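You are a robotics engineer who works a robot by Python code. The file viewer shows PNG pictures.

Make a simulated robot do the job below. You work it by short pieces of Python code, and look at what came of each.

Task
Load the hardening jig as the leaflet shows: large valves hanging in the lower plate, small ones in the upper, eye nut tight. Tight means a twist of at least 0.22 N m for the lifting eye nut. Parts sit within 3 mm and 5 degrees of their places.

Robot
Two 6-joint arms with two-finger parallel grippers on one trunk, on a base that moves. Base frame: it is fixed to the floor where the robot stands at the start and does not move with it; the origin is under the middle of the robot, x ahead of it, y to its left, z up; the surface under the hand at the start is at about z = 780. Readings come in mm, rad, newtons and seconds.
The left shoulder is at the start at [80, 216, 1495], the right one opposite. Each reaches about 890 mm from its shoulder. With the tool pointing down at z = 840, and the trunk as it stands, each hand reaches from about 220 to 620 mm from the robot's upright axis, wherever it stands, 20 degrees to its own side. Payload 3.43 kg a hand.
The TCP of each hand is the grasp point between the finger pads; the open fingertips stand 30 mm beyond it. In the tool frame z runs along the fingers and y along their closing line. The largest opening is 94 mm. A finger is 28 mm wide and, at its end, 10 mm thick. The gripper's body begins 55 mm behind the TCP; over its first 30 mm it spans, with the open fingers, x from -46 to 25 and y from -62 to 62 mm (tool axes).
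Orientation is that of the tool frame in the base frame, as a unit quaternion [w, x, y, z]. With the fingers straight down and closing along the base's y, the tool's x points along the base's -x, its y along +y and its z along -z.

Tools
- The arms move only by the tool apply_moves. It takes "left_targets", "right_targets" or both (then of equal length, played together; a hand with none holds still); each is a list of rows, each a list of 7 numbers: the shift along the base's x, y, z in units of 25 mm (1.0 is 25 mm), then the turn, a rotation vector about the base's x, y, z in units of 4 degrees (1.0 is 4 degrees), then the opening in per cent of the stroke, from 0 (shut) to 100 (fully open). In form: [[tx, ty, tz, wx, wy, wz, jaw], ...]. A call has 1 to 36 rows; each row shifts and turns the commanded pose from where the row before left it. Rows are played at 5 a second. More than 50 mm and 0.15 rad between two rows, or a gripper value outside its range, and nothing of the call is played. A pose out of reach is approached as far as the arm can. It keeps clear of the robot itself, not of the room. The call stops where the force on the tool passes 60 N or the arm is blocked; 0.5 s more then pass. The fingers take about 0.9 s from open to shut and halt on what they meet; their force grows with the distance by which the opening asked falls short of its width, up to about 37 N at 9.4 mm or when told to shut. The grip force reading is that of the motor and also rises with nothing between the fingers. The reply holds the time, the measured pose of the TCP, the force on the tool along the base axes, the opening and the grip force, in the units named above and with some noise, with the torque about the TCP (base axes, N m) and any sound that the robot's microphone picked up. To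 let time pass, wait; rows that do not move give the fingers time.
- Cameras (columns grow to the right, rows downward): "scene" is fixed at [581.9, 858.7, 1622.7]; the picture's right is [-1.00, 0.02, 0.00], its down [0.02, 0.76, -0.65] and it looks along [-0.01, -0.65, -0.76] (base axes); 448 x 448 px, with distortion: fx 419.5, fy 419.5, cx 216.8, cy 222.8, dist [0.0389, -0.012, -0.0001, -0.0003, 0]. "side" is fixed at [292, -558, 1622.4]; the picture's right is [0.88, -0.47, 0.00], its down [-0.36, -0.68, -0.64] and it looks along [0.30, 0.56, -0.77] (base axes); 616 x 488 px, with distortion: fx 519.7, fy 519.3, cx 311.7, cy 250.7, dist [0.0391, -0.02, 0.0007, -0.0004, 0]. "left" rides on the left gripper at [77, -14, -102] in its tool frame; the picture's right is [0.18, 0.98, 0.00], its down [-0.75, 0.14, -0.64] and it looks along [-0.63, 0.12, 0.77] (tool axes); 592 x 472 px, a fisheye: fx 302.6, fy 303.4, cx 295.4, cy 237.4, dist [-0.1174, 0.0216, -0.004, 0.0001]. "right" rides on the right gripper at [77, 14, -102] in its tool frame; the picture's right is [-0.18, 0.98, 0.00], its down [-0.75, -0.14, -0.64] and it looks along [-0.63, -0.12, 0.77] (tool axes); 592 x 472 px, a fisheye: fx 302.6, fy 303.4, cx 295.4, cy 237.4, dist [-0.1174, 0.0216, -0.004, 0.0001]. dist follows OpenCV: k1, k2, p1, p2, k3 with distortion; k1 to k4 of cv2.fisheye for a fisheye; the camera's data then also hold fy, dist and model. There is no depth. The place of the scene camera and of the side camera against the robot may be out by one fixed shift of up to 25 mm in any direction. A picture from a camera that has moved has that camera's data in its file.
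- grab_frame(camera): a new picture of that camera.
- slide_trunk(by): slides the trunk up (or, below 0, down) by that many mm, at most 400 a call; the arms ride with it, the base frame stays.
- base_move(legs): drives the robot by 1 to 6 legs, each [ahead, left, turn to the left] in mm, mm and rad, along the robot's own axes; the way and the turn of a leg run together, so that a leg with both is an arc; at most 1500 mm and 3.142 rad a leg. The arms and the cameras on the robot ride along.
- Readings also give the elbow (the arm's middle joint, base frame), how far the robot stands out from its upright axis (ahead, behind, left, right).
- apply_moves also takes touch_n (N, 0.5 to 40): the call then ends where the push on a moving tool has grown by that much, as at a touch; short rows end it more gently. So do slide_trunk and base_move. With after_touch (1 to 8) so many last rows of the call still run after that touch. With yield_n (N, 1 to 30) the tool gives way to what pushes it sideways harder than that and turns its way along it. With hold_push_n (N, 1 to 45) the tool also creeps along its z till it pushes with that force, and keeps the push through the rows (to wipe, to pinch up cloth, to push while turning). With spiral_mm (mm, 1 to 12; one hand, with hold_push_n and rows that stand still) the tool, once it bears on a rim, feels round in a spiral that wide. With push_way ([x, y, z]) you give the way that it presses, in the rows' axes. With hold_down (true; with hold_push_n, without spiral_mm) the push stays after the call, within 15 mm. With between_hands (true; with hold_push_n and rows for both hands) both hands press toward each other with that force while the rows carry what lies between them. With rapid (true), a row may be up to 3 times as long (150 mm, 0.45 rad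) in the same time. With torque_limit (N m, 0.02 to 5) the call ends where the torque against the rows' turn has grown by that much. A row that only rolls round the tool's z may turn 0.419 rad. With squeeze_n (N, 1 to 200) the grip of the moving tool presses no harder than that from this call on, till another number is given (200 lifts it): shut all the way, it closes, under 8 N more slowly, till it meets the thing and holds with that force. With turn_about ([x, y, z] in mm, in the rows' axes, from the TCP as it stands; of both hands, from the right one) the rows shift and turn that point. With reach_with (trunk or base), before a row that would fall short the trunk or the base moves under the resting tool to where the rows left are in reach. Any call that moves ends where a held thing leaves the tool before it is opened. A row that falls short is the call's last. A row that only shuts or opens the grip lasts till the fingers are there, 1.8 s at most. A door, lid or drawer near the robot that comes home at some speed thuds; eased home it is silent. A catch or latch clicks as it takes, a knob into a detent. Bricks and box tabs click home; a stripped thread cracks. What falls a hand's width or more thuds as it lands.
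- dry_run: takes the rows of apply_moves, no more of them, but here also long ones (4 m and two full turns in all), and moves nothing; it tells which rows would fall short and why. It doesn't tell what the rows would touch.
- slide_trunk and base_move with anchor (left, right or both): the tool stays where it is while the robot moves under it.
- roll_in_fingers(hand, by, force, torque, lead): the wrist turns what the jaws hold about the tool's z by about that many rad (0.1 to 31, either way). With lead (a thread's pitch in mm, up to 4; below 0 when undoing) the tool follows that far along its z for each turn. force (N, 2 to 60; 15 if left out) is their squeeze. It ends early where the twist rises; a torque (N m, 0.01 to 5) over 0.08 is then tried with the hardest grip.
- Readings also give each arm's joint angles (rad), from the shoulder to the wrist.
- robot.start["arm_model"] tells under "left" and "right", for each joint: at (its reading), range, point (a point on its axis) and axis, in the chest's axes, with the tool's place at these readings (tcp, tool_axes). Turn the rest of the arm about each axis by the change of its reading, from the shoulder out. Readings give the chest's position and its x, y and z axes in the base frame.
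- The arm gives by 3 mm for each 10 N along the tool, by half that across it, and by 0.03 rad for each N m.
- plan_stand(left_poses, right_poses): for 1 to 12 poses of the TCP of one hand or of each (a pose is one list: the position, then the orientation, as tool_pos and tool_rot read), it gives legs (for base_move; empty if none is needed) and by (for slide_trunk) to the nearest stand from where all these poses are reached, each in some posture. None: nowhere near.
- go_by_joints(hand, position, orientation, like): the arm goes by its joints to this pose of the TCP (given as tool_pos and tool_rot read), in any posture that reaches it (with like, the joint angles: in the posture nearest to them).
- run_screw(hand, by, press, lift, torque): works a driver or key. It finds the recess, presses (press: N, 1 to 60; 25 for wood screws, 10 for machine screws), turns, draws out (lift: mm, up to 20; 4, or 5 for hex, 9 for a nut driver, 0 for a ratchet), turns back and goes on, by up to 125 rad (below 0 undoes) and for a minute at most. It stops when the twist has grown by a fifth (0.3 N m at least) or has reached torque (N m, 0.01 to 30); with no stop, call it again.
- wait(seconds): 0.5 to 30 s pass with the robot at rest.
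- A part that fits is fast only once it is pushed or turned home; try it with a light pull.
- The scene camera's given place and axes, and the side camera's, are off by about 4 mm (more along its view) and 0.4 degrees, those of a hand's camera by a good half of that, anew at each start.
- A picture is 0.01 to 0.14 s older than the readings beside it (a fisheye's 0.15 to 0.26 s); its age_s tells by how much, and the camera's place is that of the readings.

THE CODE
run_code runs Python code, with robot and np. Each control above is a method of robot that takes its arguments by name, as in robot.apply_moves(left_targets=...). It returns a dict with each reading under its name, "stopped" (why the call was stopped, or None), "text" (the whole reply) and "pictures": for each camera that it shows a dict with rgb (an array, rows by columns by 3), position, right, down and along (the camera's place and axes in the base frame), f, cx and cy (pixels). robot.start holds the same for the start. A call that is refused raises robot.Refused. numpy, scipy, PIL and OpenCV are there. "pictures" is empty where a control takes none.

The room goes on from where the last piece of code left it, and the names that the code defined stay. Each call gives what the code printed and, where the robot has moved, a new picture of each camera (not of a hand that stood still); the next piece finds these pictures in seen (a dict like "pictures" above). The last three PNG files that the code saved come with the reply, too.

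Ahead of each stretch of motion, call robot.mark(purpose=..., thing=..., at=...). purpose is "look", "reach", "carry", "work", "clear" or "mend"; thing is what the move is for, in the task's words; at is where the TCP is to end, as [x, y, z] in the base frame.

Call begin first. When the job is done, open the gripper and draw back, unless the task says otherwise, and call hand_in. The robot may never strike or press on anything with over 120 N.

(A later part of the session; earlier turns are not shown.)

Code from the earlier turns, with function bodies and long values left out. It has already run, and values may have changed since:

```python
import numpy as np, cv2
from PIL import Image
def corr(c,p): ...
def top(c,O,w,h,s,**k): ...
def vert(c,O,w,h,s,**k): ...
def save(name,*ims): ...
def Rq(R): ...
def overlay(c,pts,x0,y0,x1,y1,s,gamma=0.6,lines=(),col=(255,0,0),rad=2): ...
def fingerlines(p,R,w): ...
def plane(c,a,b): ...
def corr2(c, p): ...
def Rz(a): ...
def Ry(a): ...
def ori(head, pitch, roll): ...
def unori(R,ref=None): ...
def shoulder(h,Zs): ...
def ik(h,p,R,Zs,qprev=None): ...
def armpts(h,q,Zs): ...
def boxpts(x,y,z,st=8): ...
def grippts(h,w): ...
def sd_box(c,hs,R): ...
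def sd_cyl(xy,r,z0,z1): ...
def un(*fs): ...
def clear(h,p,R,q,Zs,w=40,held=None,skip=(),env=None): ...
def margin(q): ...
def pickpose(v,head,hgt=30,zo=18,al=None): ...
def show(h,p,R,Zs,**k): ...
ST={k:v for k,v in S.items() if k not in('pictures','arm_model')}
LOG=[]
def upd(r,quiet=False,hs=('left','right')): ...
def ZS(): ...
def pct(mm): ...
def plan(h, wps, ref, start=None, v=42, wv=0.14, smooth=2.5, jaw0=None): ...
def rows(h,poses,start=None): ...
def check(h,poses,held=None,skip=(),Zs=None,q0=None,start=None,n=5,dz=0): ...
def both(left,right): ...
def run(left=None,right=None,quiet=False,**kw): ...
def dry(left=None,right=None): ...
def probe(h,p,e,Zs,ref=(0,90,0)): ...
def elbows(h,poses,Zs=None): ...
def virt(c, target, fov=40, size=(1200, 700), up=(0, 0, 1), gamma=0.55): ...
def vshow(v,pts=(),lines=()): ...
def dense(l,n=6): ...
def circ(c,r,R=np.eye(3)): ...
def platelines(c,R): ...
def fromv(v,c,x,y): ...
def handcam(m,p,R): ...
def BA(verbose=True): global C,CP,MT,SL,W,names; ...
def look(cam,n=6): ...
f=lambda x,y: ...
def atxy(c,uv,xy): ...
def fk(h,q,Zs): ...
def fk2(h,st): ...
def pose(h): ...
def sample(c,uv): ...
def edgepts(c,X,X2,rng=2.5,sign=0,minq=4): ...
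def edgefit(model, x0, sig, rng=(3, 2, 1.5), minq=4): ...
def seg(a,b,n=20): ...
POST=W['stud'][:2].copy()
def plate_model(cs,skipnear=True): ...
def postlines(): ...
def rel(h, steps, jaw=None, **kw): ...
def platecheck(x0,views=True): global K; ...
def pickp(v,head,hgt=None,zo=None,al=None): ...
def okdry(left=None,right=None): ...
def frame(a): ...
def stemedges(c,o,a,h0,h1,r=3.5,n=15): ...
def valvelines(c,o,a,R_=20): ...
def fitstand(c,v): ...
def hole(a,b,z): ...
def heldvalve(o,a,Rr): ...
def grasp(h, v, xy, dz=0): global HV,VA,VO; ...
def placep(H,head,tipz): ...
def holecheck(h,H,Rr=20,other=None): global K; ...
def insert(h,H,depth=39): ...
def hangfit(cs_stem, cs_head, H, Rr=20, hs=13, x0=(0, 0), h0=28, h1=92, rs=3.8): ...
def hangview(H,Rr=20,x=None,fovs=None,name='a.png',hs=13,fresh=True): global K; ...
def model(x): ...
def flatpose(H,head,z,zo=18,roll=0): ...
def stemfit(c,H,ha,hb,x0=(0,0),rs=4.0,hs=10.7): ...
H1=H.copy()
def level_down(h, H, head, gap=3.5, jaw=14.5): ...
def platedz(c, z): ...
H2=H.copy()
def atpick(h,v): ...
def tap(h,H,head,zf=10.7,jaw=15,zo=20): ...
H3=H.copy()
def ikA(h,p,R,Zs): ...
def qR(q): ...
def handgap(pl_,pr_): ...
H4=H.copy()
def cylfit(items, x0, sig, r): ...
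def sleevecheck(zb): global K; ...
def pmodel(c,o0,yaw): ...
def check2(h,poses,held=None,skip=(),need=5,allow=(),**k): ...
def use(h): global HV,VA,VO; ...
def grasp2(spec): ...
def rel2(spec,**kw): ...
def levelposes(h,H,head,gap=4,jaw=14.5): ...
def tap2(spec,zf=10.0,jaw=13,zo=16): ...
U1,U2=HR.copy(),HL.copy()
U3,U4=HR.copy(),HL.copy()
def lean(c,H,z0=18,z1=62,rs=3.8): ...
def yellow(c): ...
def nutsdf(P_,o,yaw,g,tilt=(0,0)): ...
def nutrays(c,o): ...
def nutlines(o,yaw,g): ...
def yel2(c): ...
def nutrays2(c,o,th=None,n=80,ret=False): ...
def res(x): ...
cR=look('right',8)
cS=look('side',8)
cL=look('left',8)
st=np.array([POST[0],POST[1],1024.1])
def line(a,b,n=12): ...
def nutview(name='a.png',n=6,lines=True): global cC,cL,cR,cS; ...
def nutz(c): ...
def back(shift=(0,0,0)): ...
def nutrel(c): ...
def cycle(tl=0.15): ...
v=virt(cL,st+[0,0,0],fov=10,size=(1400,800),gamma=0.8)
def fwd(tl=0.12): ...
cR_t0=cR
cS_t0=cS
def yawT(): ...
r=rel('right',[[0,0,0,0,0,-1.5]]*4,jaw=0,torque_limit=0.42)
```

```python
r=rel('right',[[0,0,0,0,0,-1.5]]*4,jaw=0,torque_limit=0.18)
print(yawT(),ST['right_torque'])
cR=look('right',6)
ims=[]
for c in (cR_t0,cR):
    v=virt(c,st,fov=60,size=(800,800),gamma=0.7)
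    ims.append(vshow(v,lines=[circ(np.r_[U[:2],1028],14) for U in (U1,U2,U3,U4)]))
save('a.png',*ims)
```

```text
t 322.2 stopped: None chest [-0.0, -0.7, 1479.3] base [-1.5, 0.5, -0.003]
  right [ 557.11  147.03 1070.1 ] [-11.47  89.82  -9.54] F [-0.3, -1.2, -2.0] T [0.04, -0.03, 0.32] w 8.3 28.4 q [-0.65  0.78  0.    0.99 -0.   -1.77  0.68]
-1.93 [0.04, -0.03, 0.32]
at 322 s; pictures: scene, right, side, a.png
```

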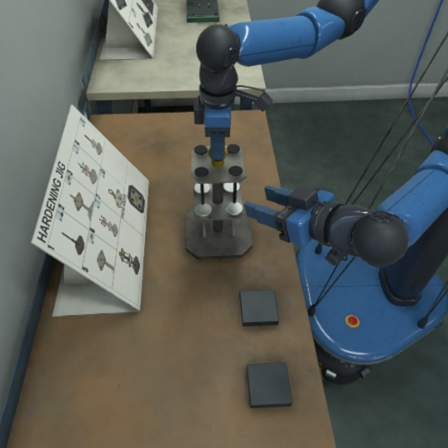

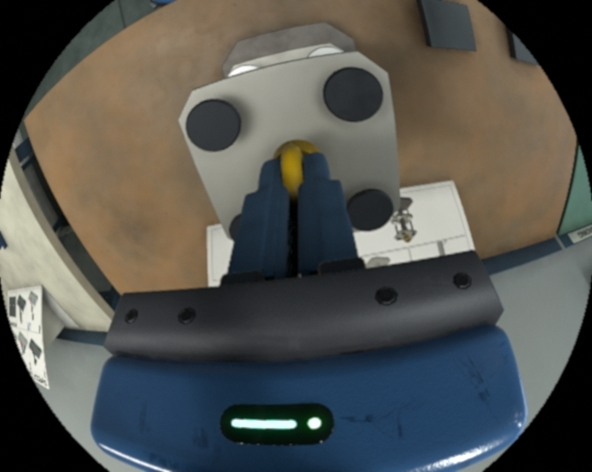

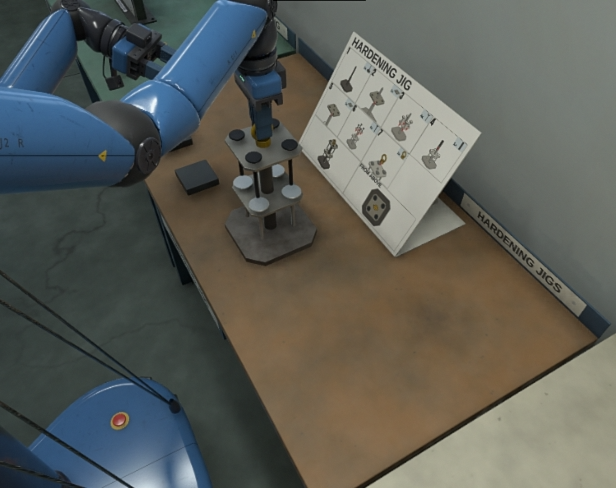

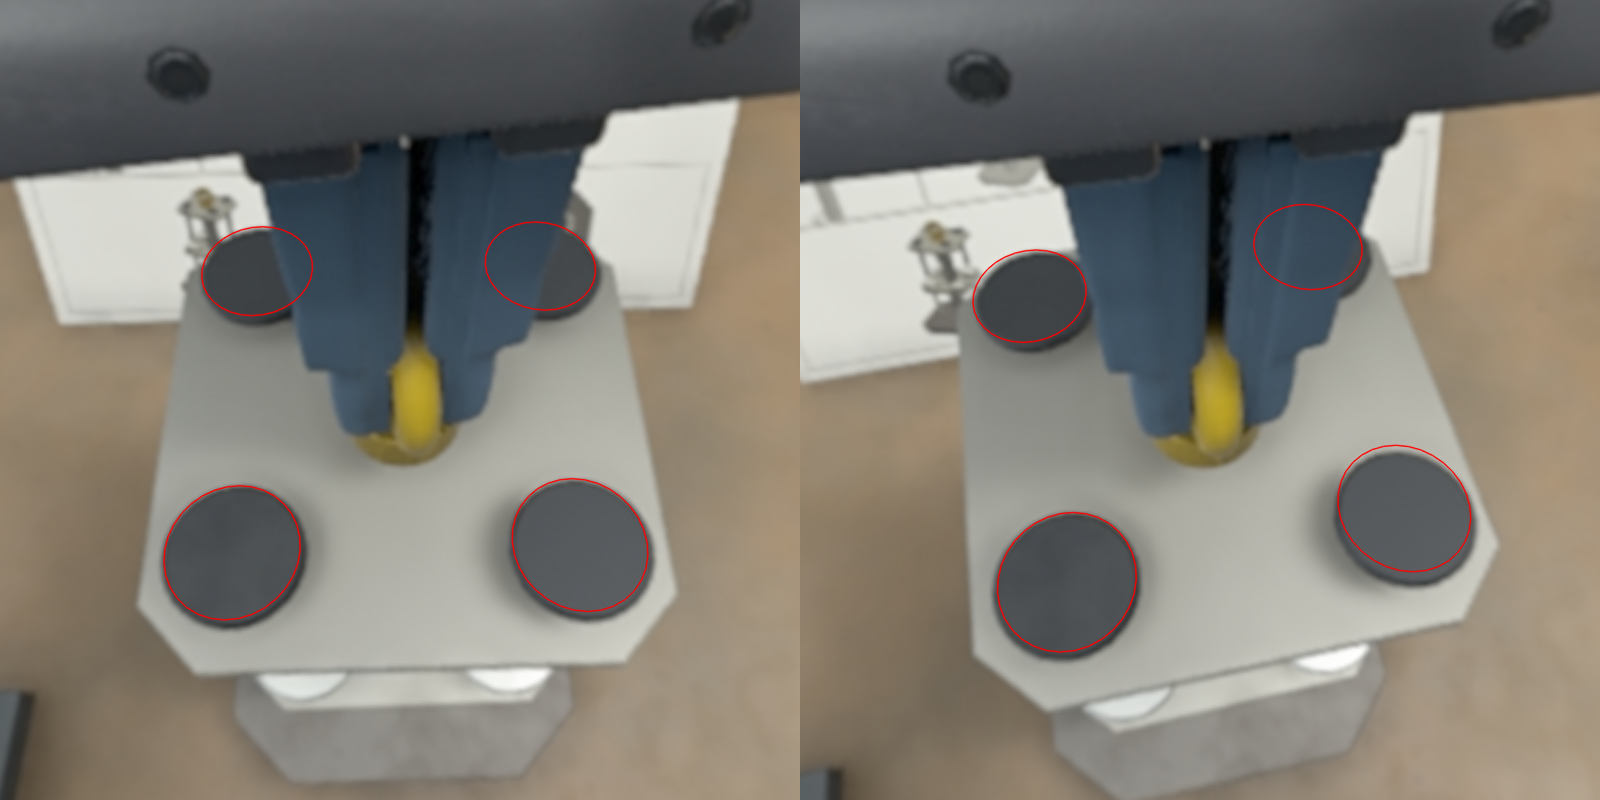

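```python
r=robot.wait(seconds=0.5); upd(r,True); print(ST['right_torque'],ST['right_force'],[l for l in r['text'].split('\n') if 'sound' in l or 'mean' in l])
cS=look('side',10); cC2=look('scene',10)
ims=[]
for c in (cS_t0,cS):
    v=virt(c,[POST[0],POST[1],900],fov=13,size=(600,900),gamma=0.7); ims.append(v)
dif=np.clip(128+4*(ims[1]['flt']/ims[1]['flt'].mean()*ims[0]['flt'].mean()-ims[0]['flt']),0,255).astype(np.uint8)
save('a.png',vshow(ims[0]),vshow(ims[1]),dif)
print(np.round(np.mean([l['right_torque'] for l in LOG[-22:-4]],0),3),np.round(np.std([l['right_torque'][2] for l in LOG[-22:-4]]),3))
```

```text
[-0.05, 0.13, 0.22] [-0.7, -0.1, -3.0] ['left_mean force: [-0.11, -0.12, -0.04]', 'right_mean force: [-1.45, -0.59, -2.26]']
[-0.03  0.04  0.02] 0.022
at 323 s; pictures: scene, side, a.png
```

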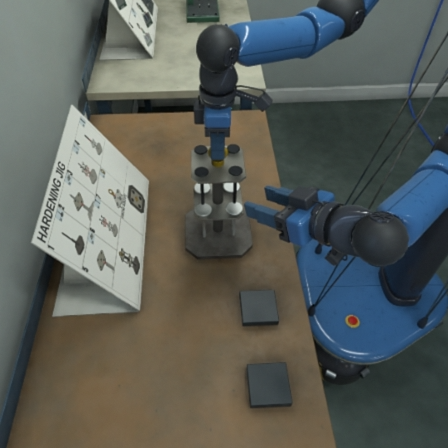

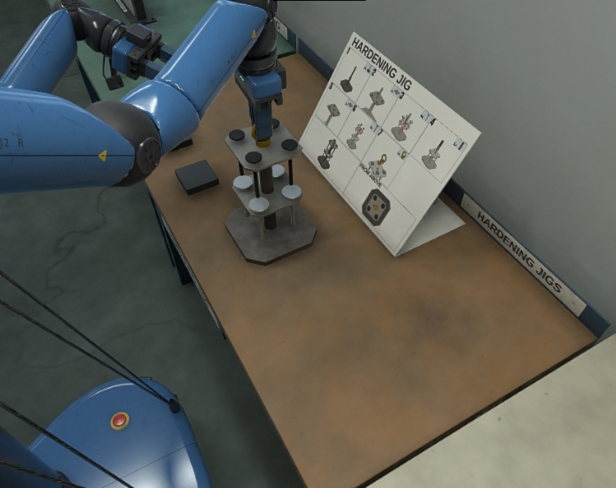

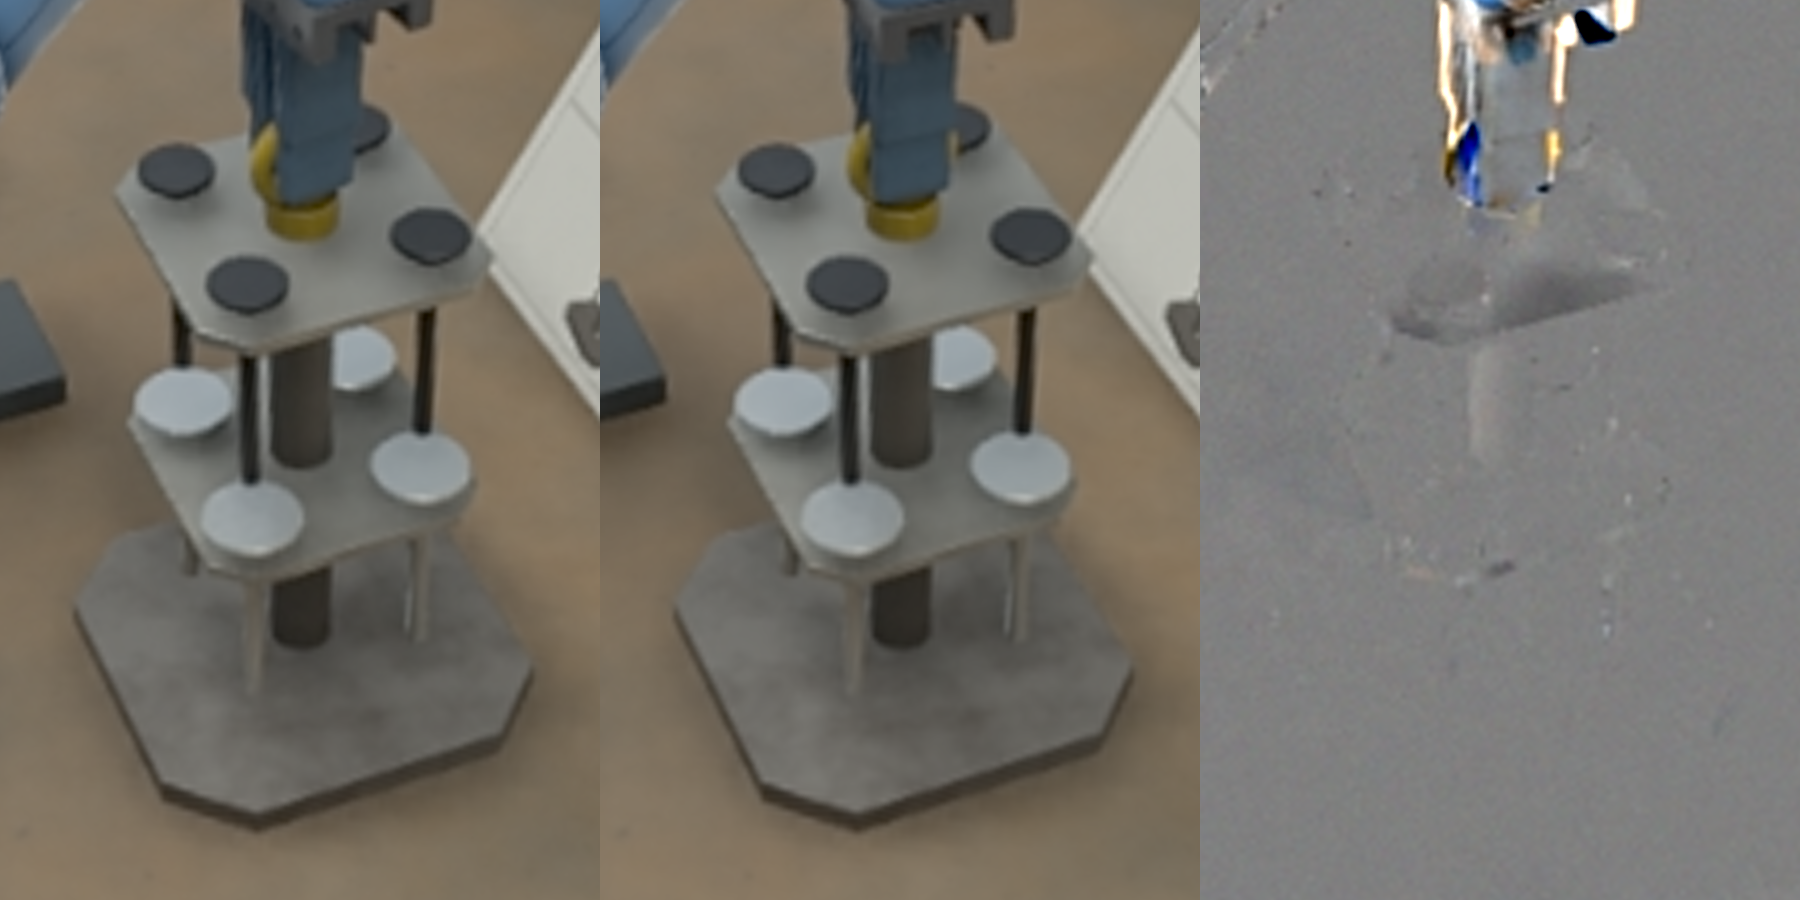

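```python
r=rel('right',[[0,0,0,0,0,-1.5]]*6,jaw=0,torque_limit=0.26)
print(yawT(),ST['right_torque'])
for i in range(2):
    r=robot.wait(seconds=0.5); upd(r,True); print(ST['right_torque'],ST['right_force'],[l for l in r['text'].split('\n') if 'sound' in l or 'mean' in l])
```

```text
t 325.2 stopped: None chest [-0.2, -0.8, 1479.3] base [-1.5, 0.5, -0.003]
  right [ 557.38  147.15 1070.38] [-7.23 89.81  3.37] F [-0.4, -0.4, -0.8] T [-0.01, 0.0, 0.48] w 8.3 28.5 q [-0.65  0.78  0.    0.99 -0.   -1.77  0.84]
-10.59 [-0.01, 0.0, 0.48]
[0.01, 0.12, 0.41] [-0.6, -0.6, -0.2] ['left_mean force: [0.35, 0.18, 0.18]', 'right_mean force: [-1.25, -0.7, -0.27]']
[0.01, 0.06, 0.36] [-0.2, -0.7, 1.2] ['left_mean force: [0.09, 0.21, 0.06]', 'right_mean force: [-0.83, -0.75, 0.84]']
at 326 s; pictures: scene, right, side
```

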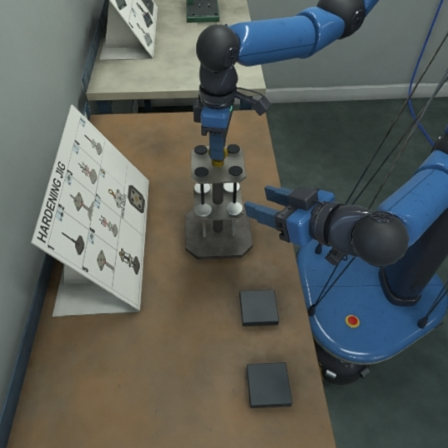

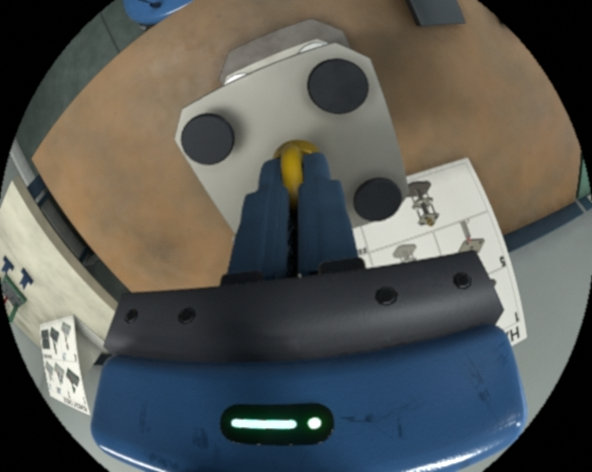

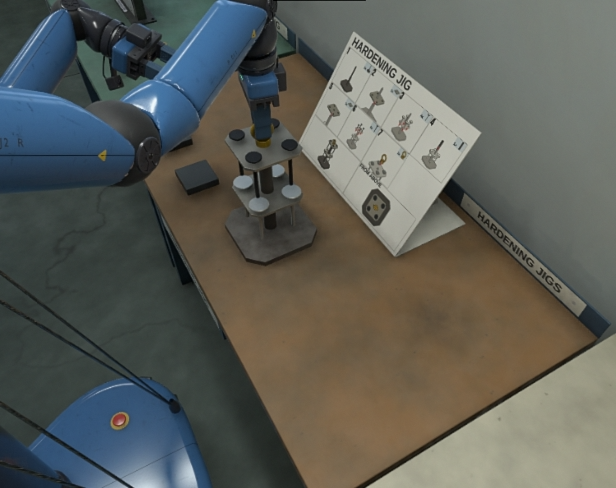

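```python
p,R=pose('right'); y0=yawT()
E=np.array([490,-40,1125.])
PR=plan('right',[(p+[0,0,46],(y0,90,0),50,16),(E,(30,50,0),50)],(y0,90,0),jaw0=45)
ok=check2('right',PR) and okdry(None,PR)
for q in PR: print(np.round(q[0]),np.round(q[0]+q[1]@[0,0,30]))
print(ok)
```

```text
right rows 13 margin 0.07 min|q6| 1.54 max dq [0.07 0.11 0.   0.18 0.08 0.09 0.13] end [-0.35  0.01  0.    2.22  0.11 -1.54 -0.13]
    [(13.6, 'finger', 'u3', 0), (14.4, 'finger', 'u4', 0), (18.6, 'finger', 'u2', 0), (20.4, 'finger', 'post', 0), (20.9, 'finger', 'u1', 0)]
[ 557.  147. 1073.] [ 557.  147. 1043.]
[ 557.  147. 1082.] [ 557.  147. 1052.]
[ 557.  147. 1096.] [ 557.  147. 1066.]
[ 555.  141. 1108.] [ 556.  141. 1078.]
[ 550.  127. 1116.] [ 552.  127. 1086.]
[ 542.  104. 1118.] [ 546.  104. 1088.]
[ 533.   79. 1119.] [ 540.   79. 1090.]
[ 524.   53. 1120.] [ 534.   55. 1092.]
[ 514.   28. 1122.] [ 527.   31. 1095.]
[ 505.    3. 1123.] [ 520.    8. 1097.]
[ 497.  -20. 1124.] [ 513.  -13. 1100.]
[ 492.  -35. 1125.] [ 508.  -26. 1101.]
[ 490.  -40. 1125.] [ 507.  -30. 1102.]
True
at 326 s; pictures: scene, side
```

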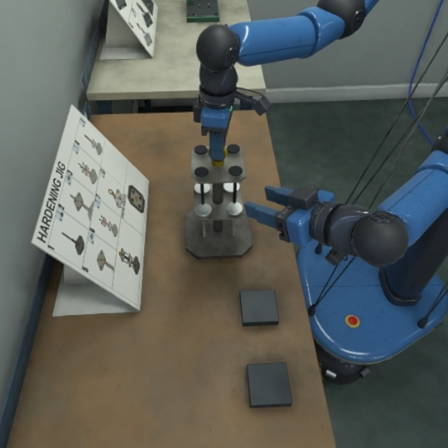

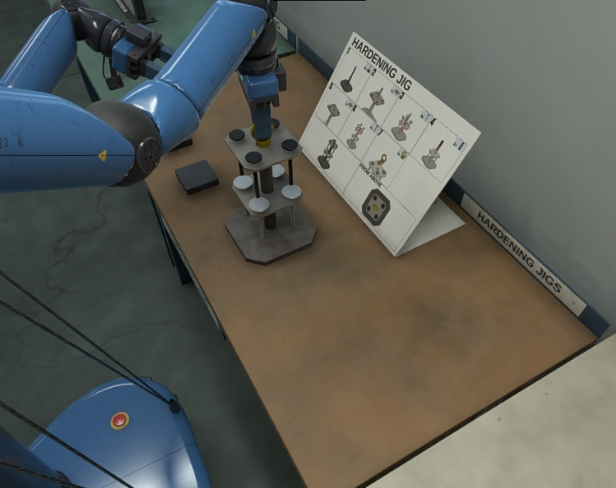

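```python
robot.mark(purpose='clear',thing='lifting eye nut',at=[float(a) for a in E])
r=rel('right',[[0,0,0]],jaw=45)
if ST['right_grip_width']>30:
    PR=plan('right',[(p+[0,0,48],(y0,90,0),70,16),(E,(30,50,0),100)],(yawT(),90,0),jaw0=45)
    r=run(None,PR)
cR=look('right',8);cS=look('side',8);cC=look('scene',8);cL=look('left',8)
ims=[]
for c in (cS,cC,cR):
    L=np.linalg.norm(c['position']-[POST[0],POST[1],925]); ims.append(vshow(virt(c,[POST[0],POST[1],925],fov=np.degrees(2*np.arctan(120/L)),size=(600,950),gamma=0.65)))
save('a.png',*ims)
save('b.png',vshow(virt(cL,[POST[0],POST[1],975],fov=40,size=(900,950),gamma=0.65)),vshow(virt(cL,[720,130,930],fov=62,size=(1000,950),gamma=0.9)))
```

```text
t 326.9 stopped: None chest [0.2, -0.5, 1479.3] base [-1.5, 0.5, -0.003]
  right [ 558.64  147.21 1068.79] [-34.82  89.78 -23.53] F [0.2, -0.4, 1.0] T [0.01, 0.03, 0.01] w 42.3 0.0 q [-0.65  0.78  0.    0.99 -0.   -1.77  0.85]
t 330.0 stopped: None chest [-0.0, -0.6, 1479.3] base [-1.5, 0.5, -0.003]
  right [ 488.53  -39.96 1127.53] [29.87 49.97  0.15] F [0.4, -0.4, 0.0] T [0.02, 0.0, 0.0] w 94.0 0.1 q [-0.36  0.01  0.    2.22  0.1  -1.54 -0.12]
  > right joints allow a turn about the tool's z of: [3.142, -2.793]
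at 330 s; pictures: scene, right, side, a.png, b.png
```

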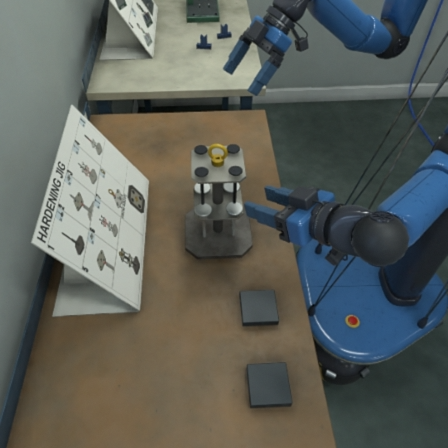

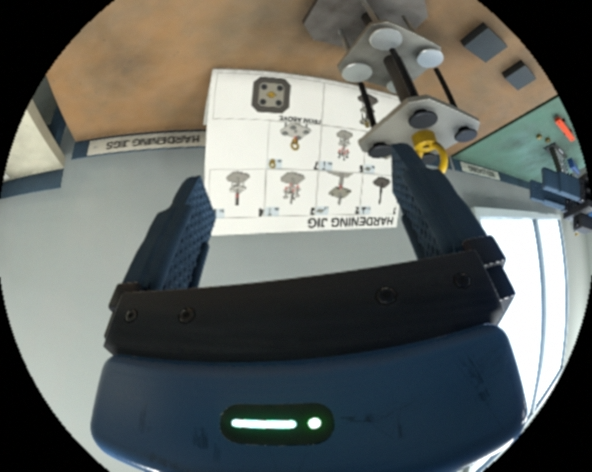

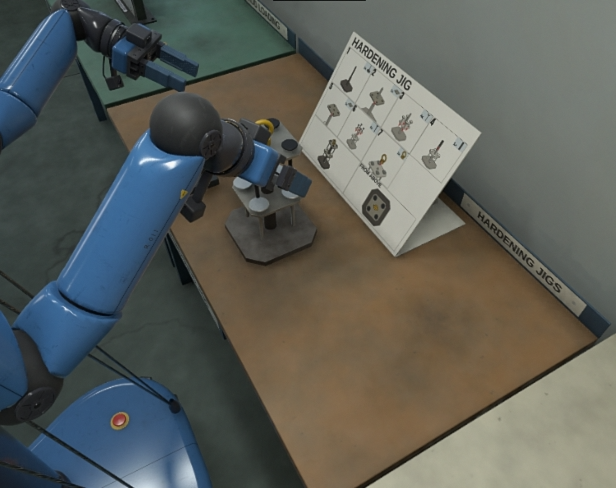

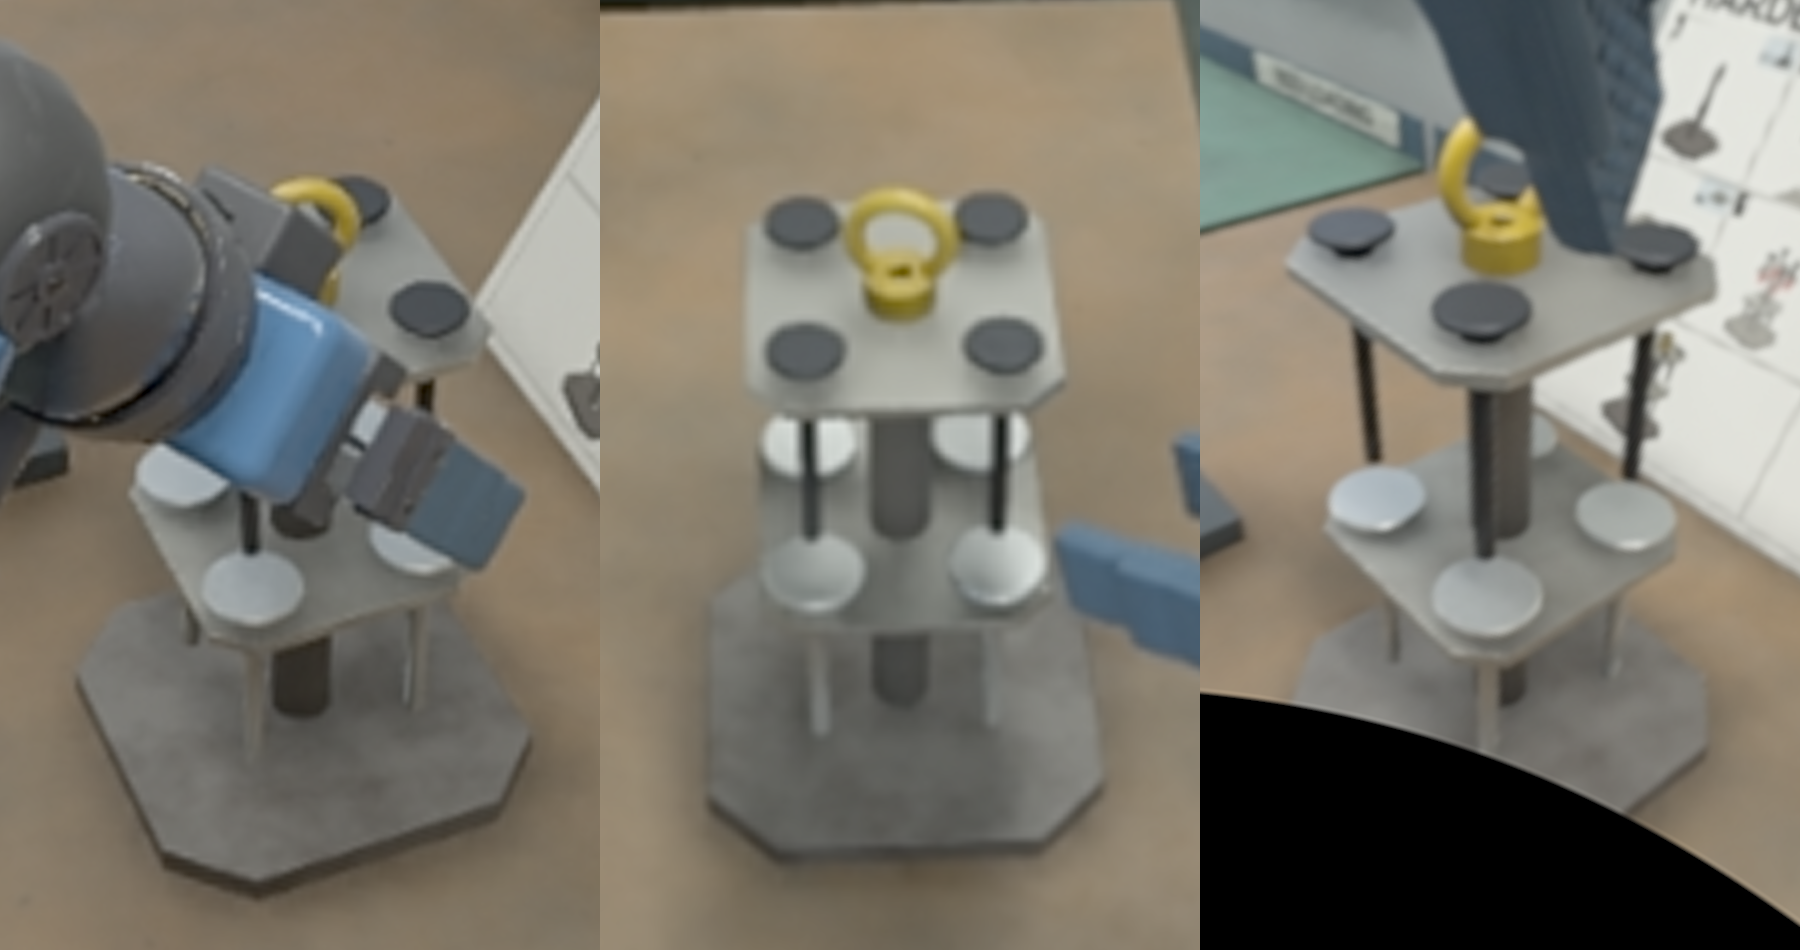

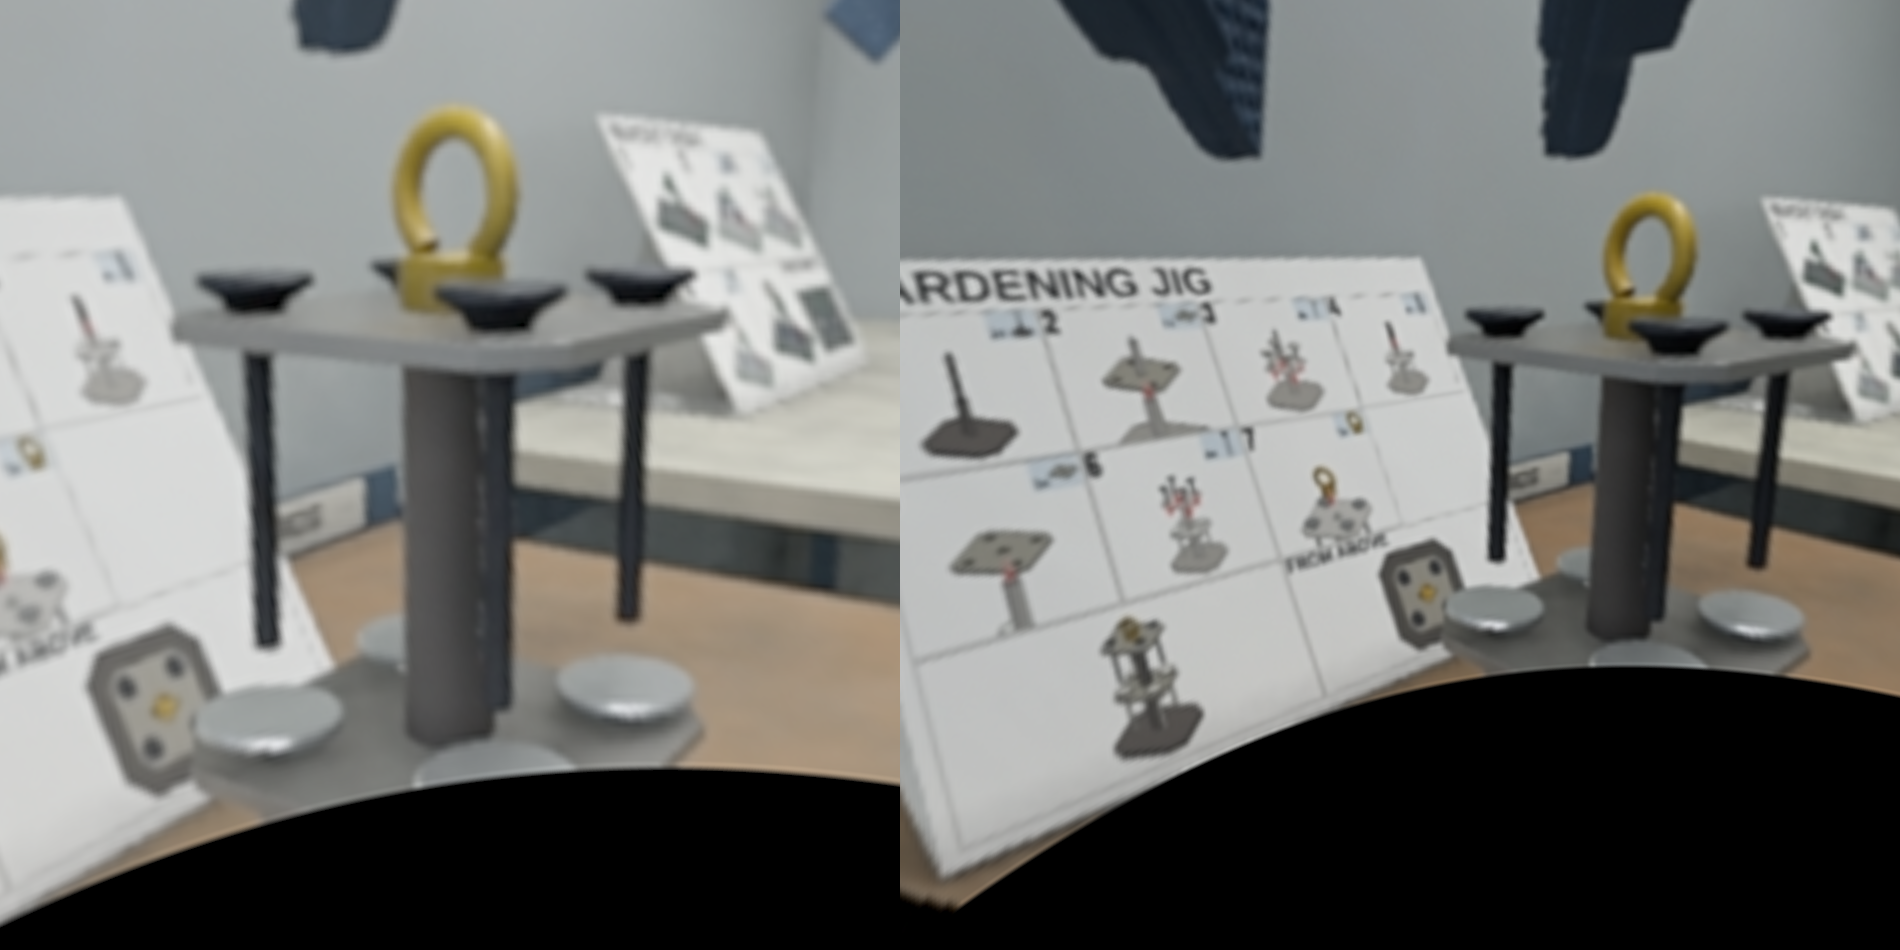

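```python
for n,H in (('U1',U1),('U2',U2),('U3',U3),('U4',U4),('H1',H1),('H2',H2),('H3',H3),('H4',H4)):
    out=[]
    for cn,c in (('L',cL),('R',cR),('C',cC),('S',cS_t0)):
        if n[0]=='H' and cn=='L': continue
        try:
            a=lean(c,np.array(H,float),z0=28,z1=80); out.append((cn,float(a[1][0]),float(a[1][1]),a[2],a[3]))
        except Exception as e: pass
    print(n,out)
s0=robot.start['pictures']
save('a.png',np.asarray(Image.fromarray(s0['scene']['rgb']).resize((896,896),Image.LANCZOS)),np.asarray(Image.fromarray(np.clip(cC['flt'],0,255).astype(np.uint8)).resize((896,896),Image.LANCZOS)))
ims=[]
for c in (cS_t0,cC,cR):
    L=np.linalg.norm(c['position']-[POST[0],POST[1],925]); ims.append(vshow(virt(c,[POST[0],POST[1],925],fov=np.degrees(2*np.arctan(85/L)),size=(600,950),gamma=0.65),lines=[line(np.array(H)+[0,0,12],np.array(H)-[0,0,90]) for H in (U1,U2,U3,U4,H1,H2,H3,H4)]))
save('b.png',*ims)
```

```text
U1 [('L', 1.7, -0.36, np.float64(0.19), [16, 23]), ('R', -0.32, 0.14, np.float64(0.1), [20, 24]), ('C', 0.91, -1.5, np.float64(0.35), [23, 16]), ('S', -0.47, 0.52, np.float64(0.09), [25, 25])]
U2 [('L', 0.85, 0.13, np.float64(0.13), [25, 19]), ('R', -0.15, -0.26, np.float64(0.01), [24, 25]), ('C', 3.62, 0.14, np.float64(0.01), [25, 25]), ('S', -6.71, 5.08, np.float64(0.4), [15, 22])]
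U3 [('L', 0.3, 0.16, np.float64(0.1), [25, 25]), ('R', -1.35, 0.1, np.float64(0.09), [25, 25]), ('C', -3.41, -1.24, np.float64(0.42), [11, 17]), ('S', 4.12, -0.45, np.float64(0.04), [25, 25])]
U4 [('L', 0.9, -0.12, np.float64(0.1), [25, 25]), ('R', 2.73, -1.19, np.float64(0.41), [18, 8]), ('C', -0.21, 0.45, np.float64(0.07), [25, 25]), ('S', -5.12, 1.83, np.float64(0.25), [19, 19])]
H1 [('R', 4.02, -3.4, np.float64(0.28), [24, 24]), ('C', 9.09, -9.03, np.float64(0.26), [23, 22]), ('S', -1.09, -2.05, np.float64(0.11), [23, 23])]
H2 [('R', -27.25, 33.16, np.float64(0.07), [25, 25]), ('C', -5.79, 3.12, np.float64(0.11), [25, 25]), ('S', -23.95, 20.19, np.float64(0.1), [25, 25])]
H3 [('R', 1.21, -0.9, np.float64(0.11), [25, 23]), ('C', -1.79, 2.05, np.float64(0.23), [25, 14]), ('S', 11.91, -6.76, np.float64(0.2), [24, 24])]
H4 [('R', -1.2, 0.92, np.float64(0.1), [17, 21]), ('C', -0.18, 0.8, np.float64(0.11), [25, 25]), ('S', 0.67, 2.81, np.float64(0.19), [13, 20])]
at 330 s; pictures: a.png, b.png
```

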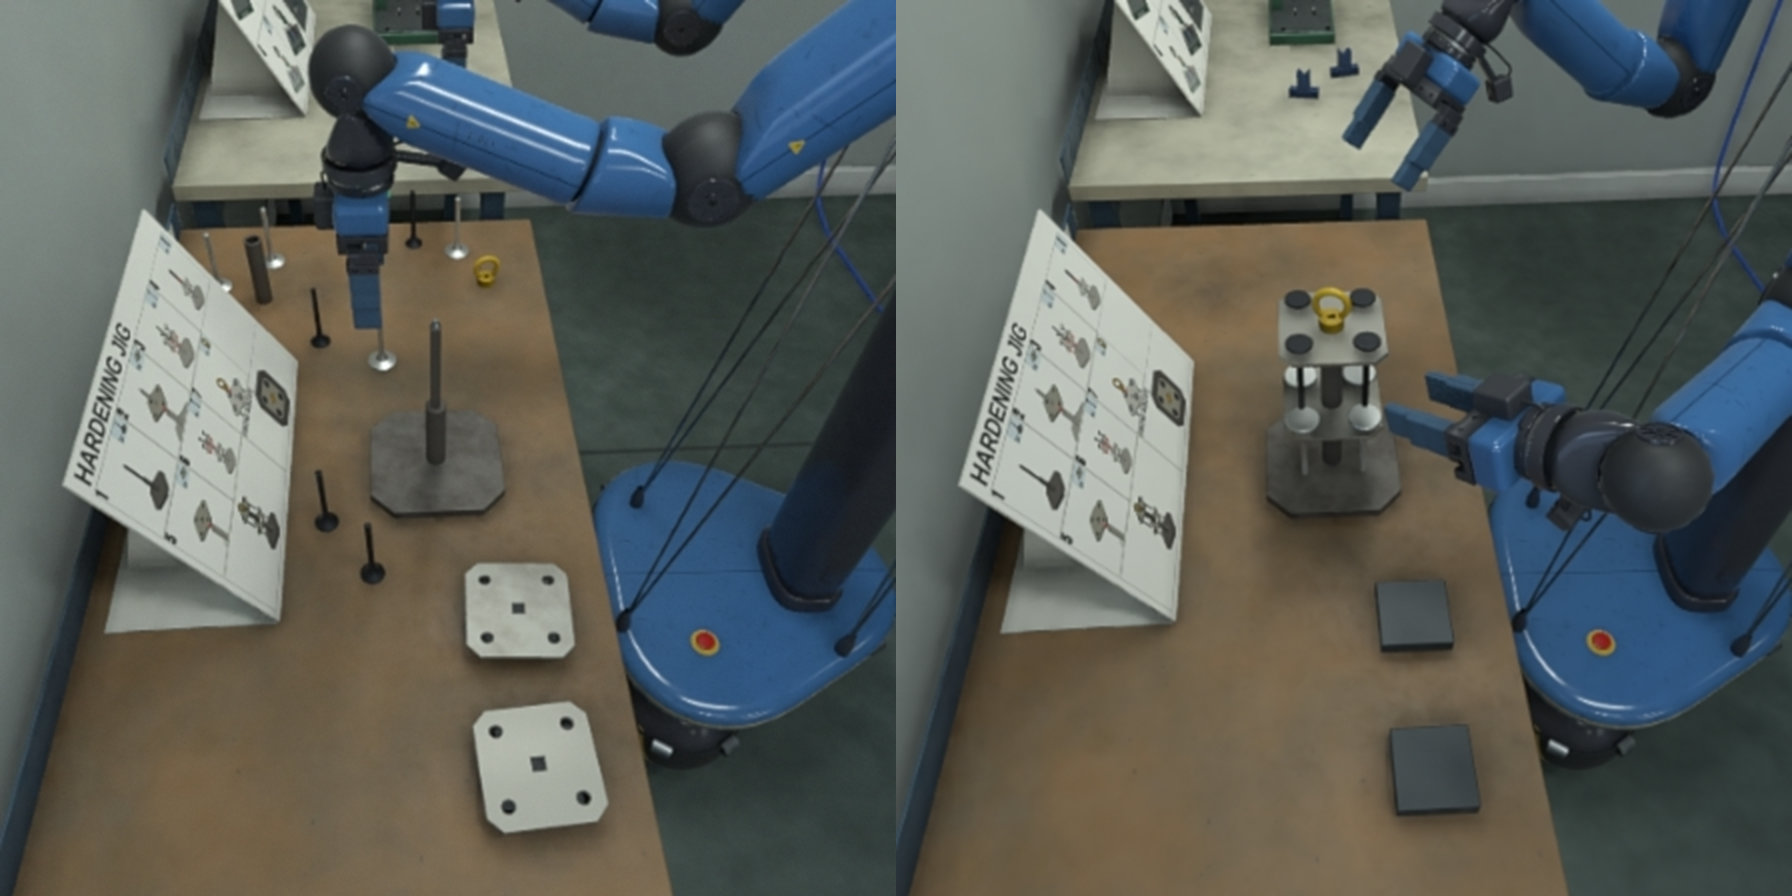

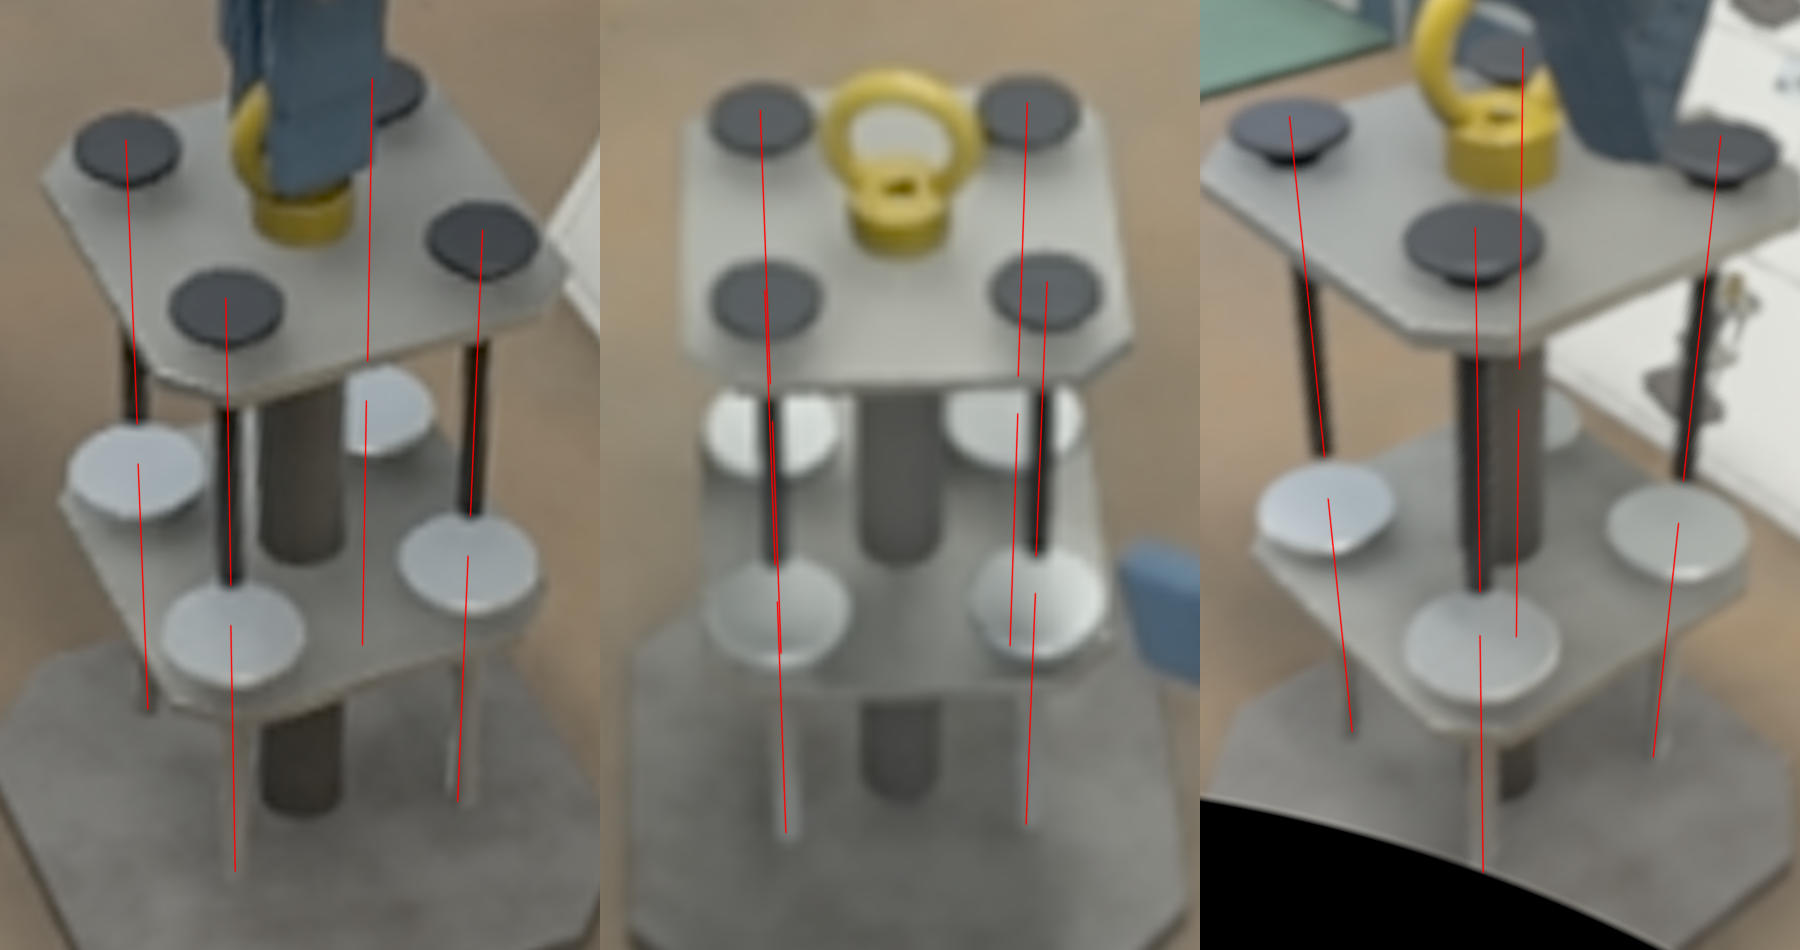

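Request:
hand_in()

```text
Handed in.
```

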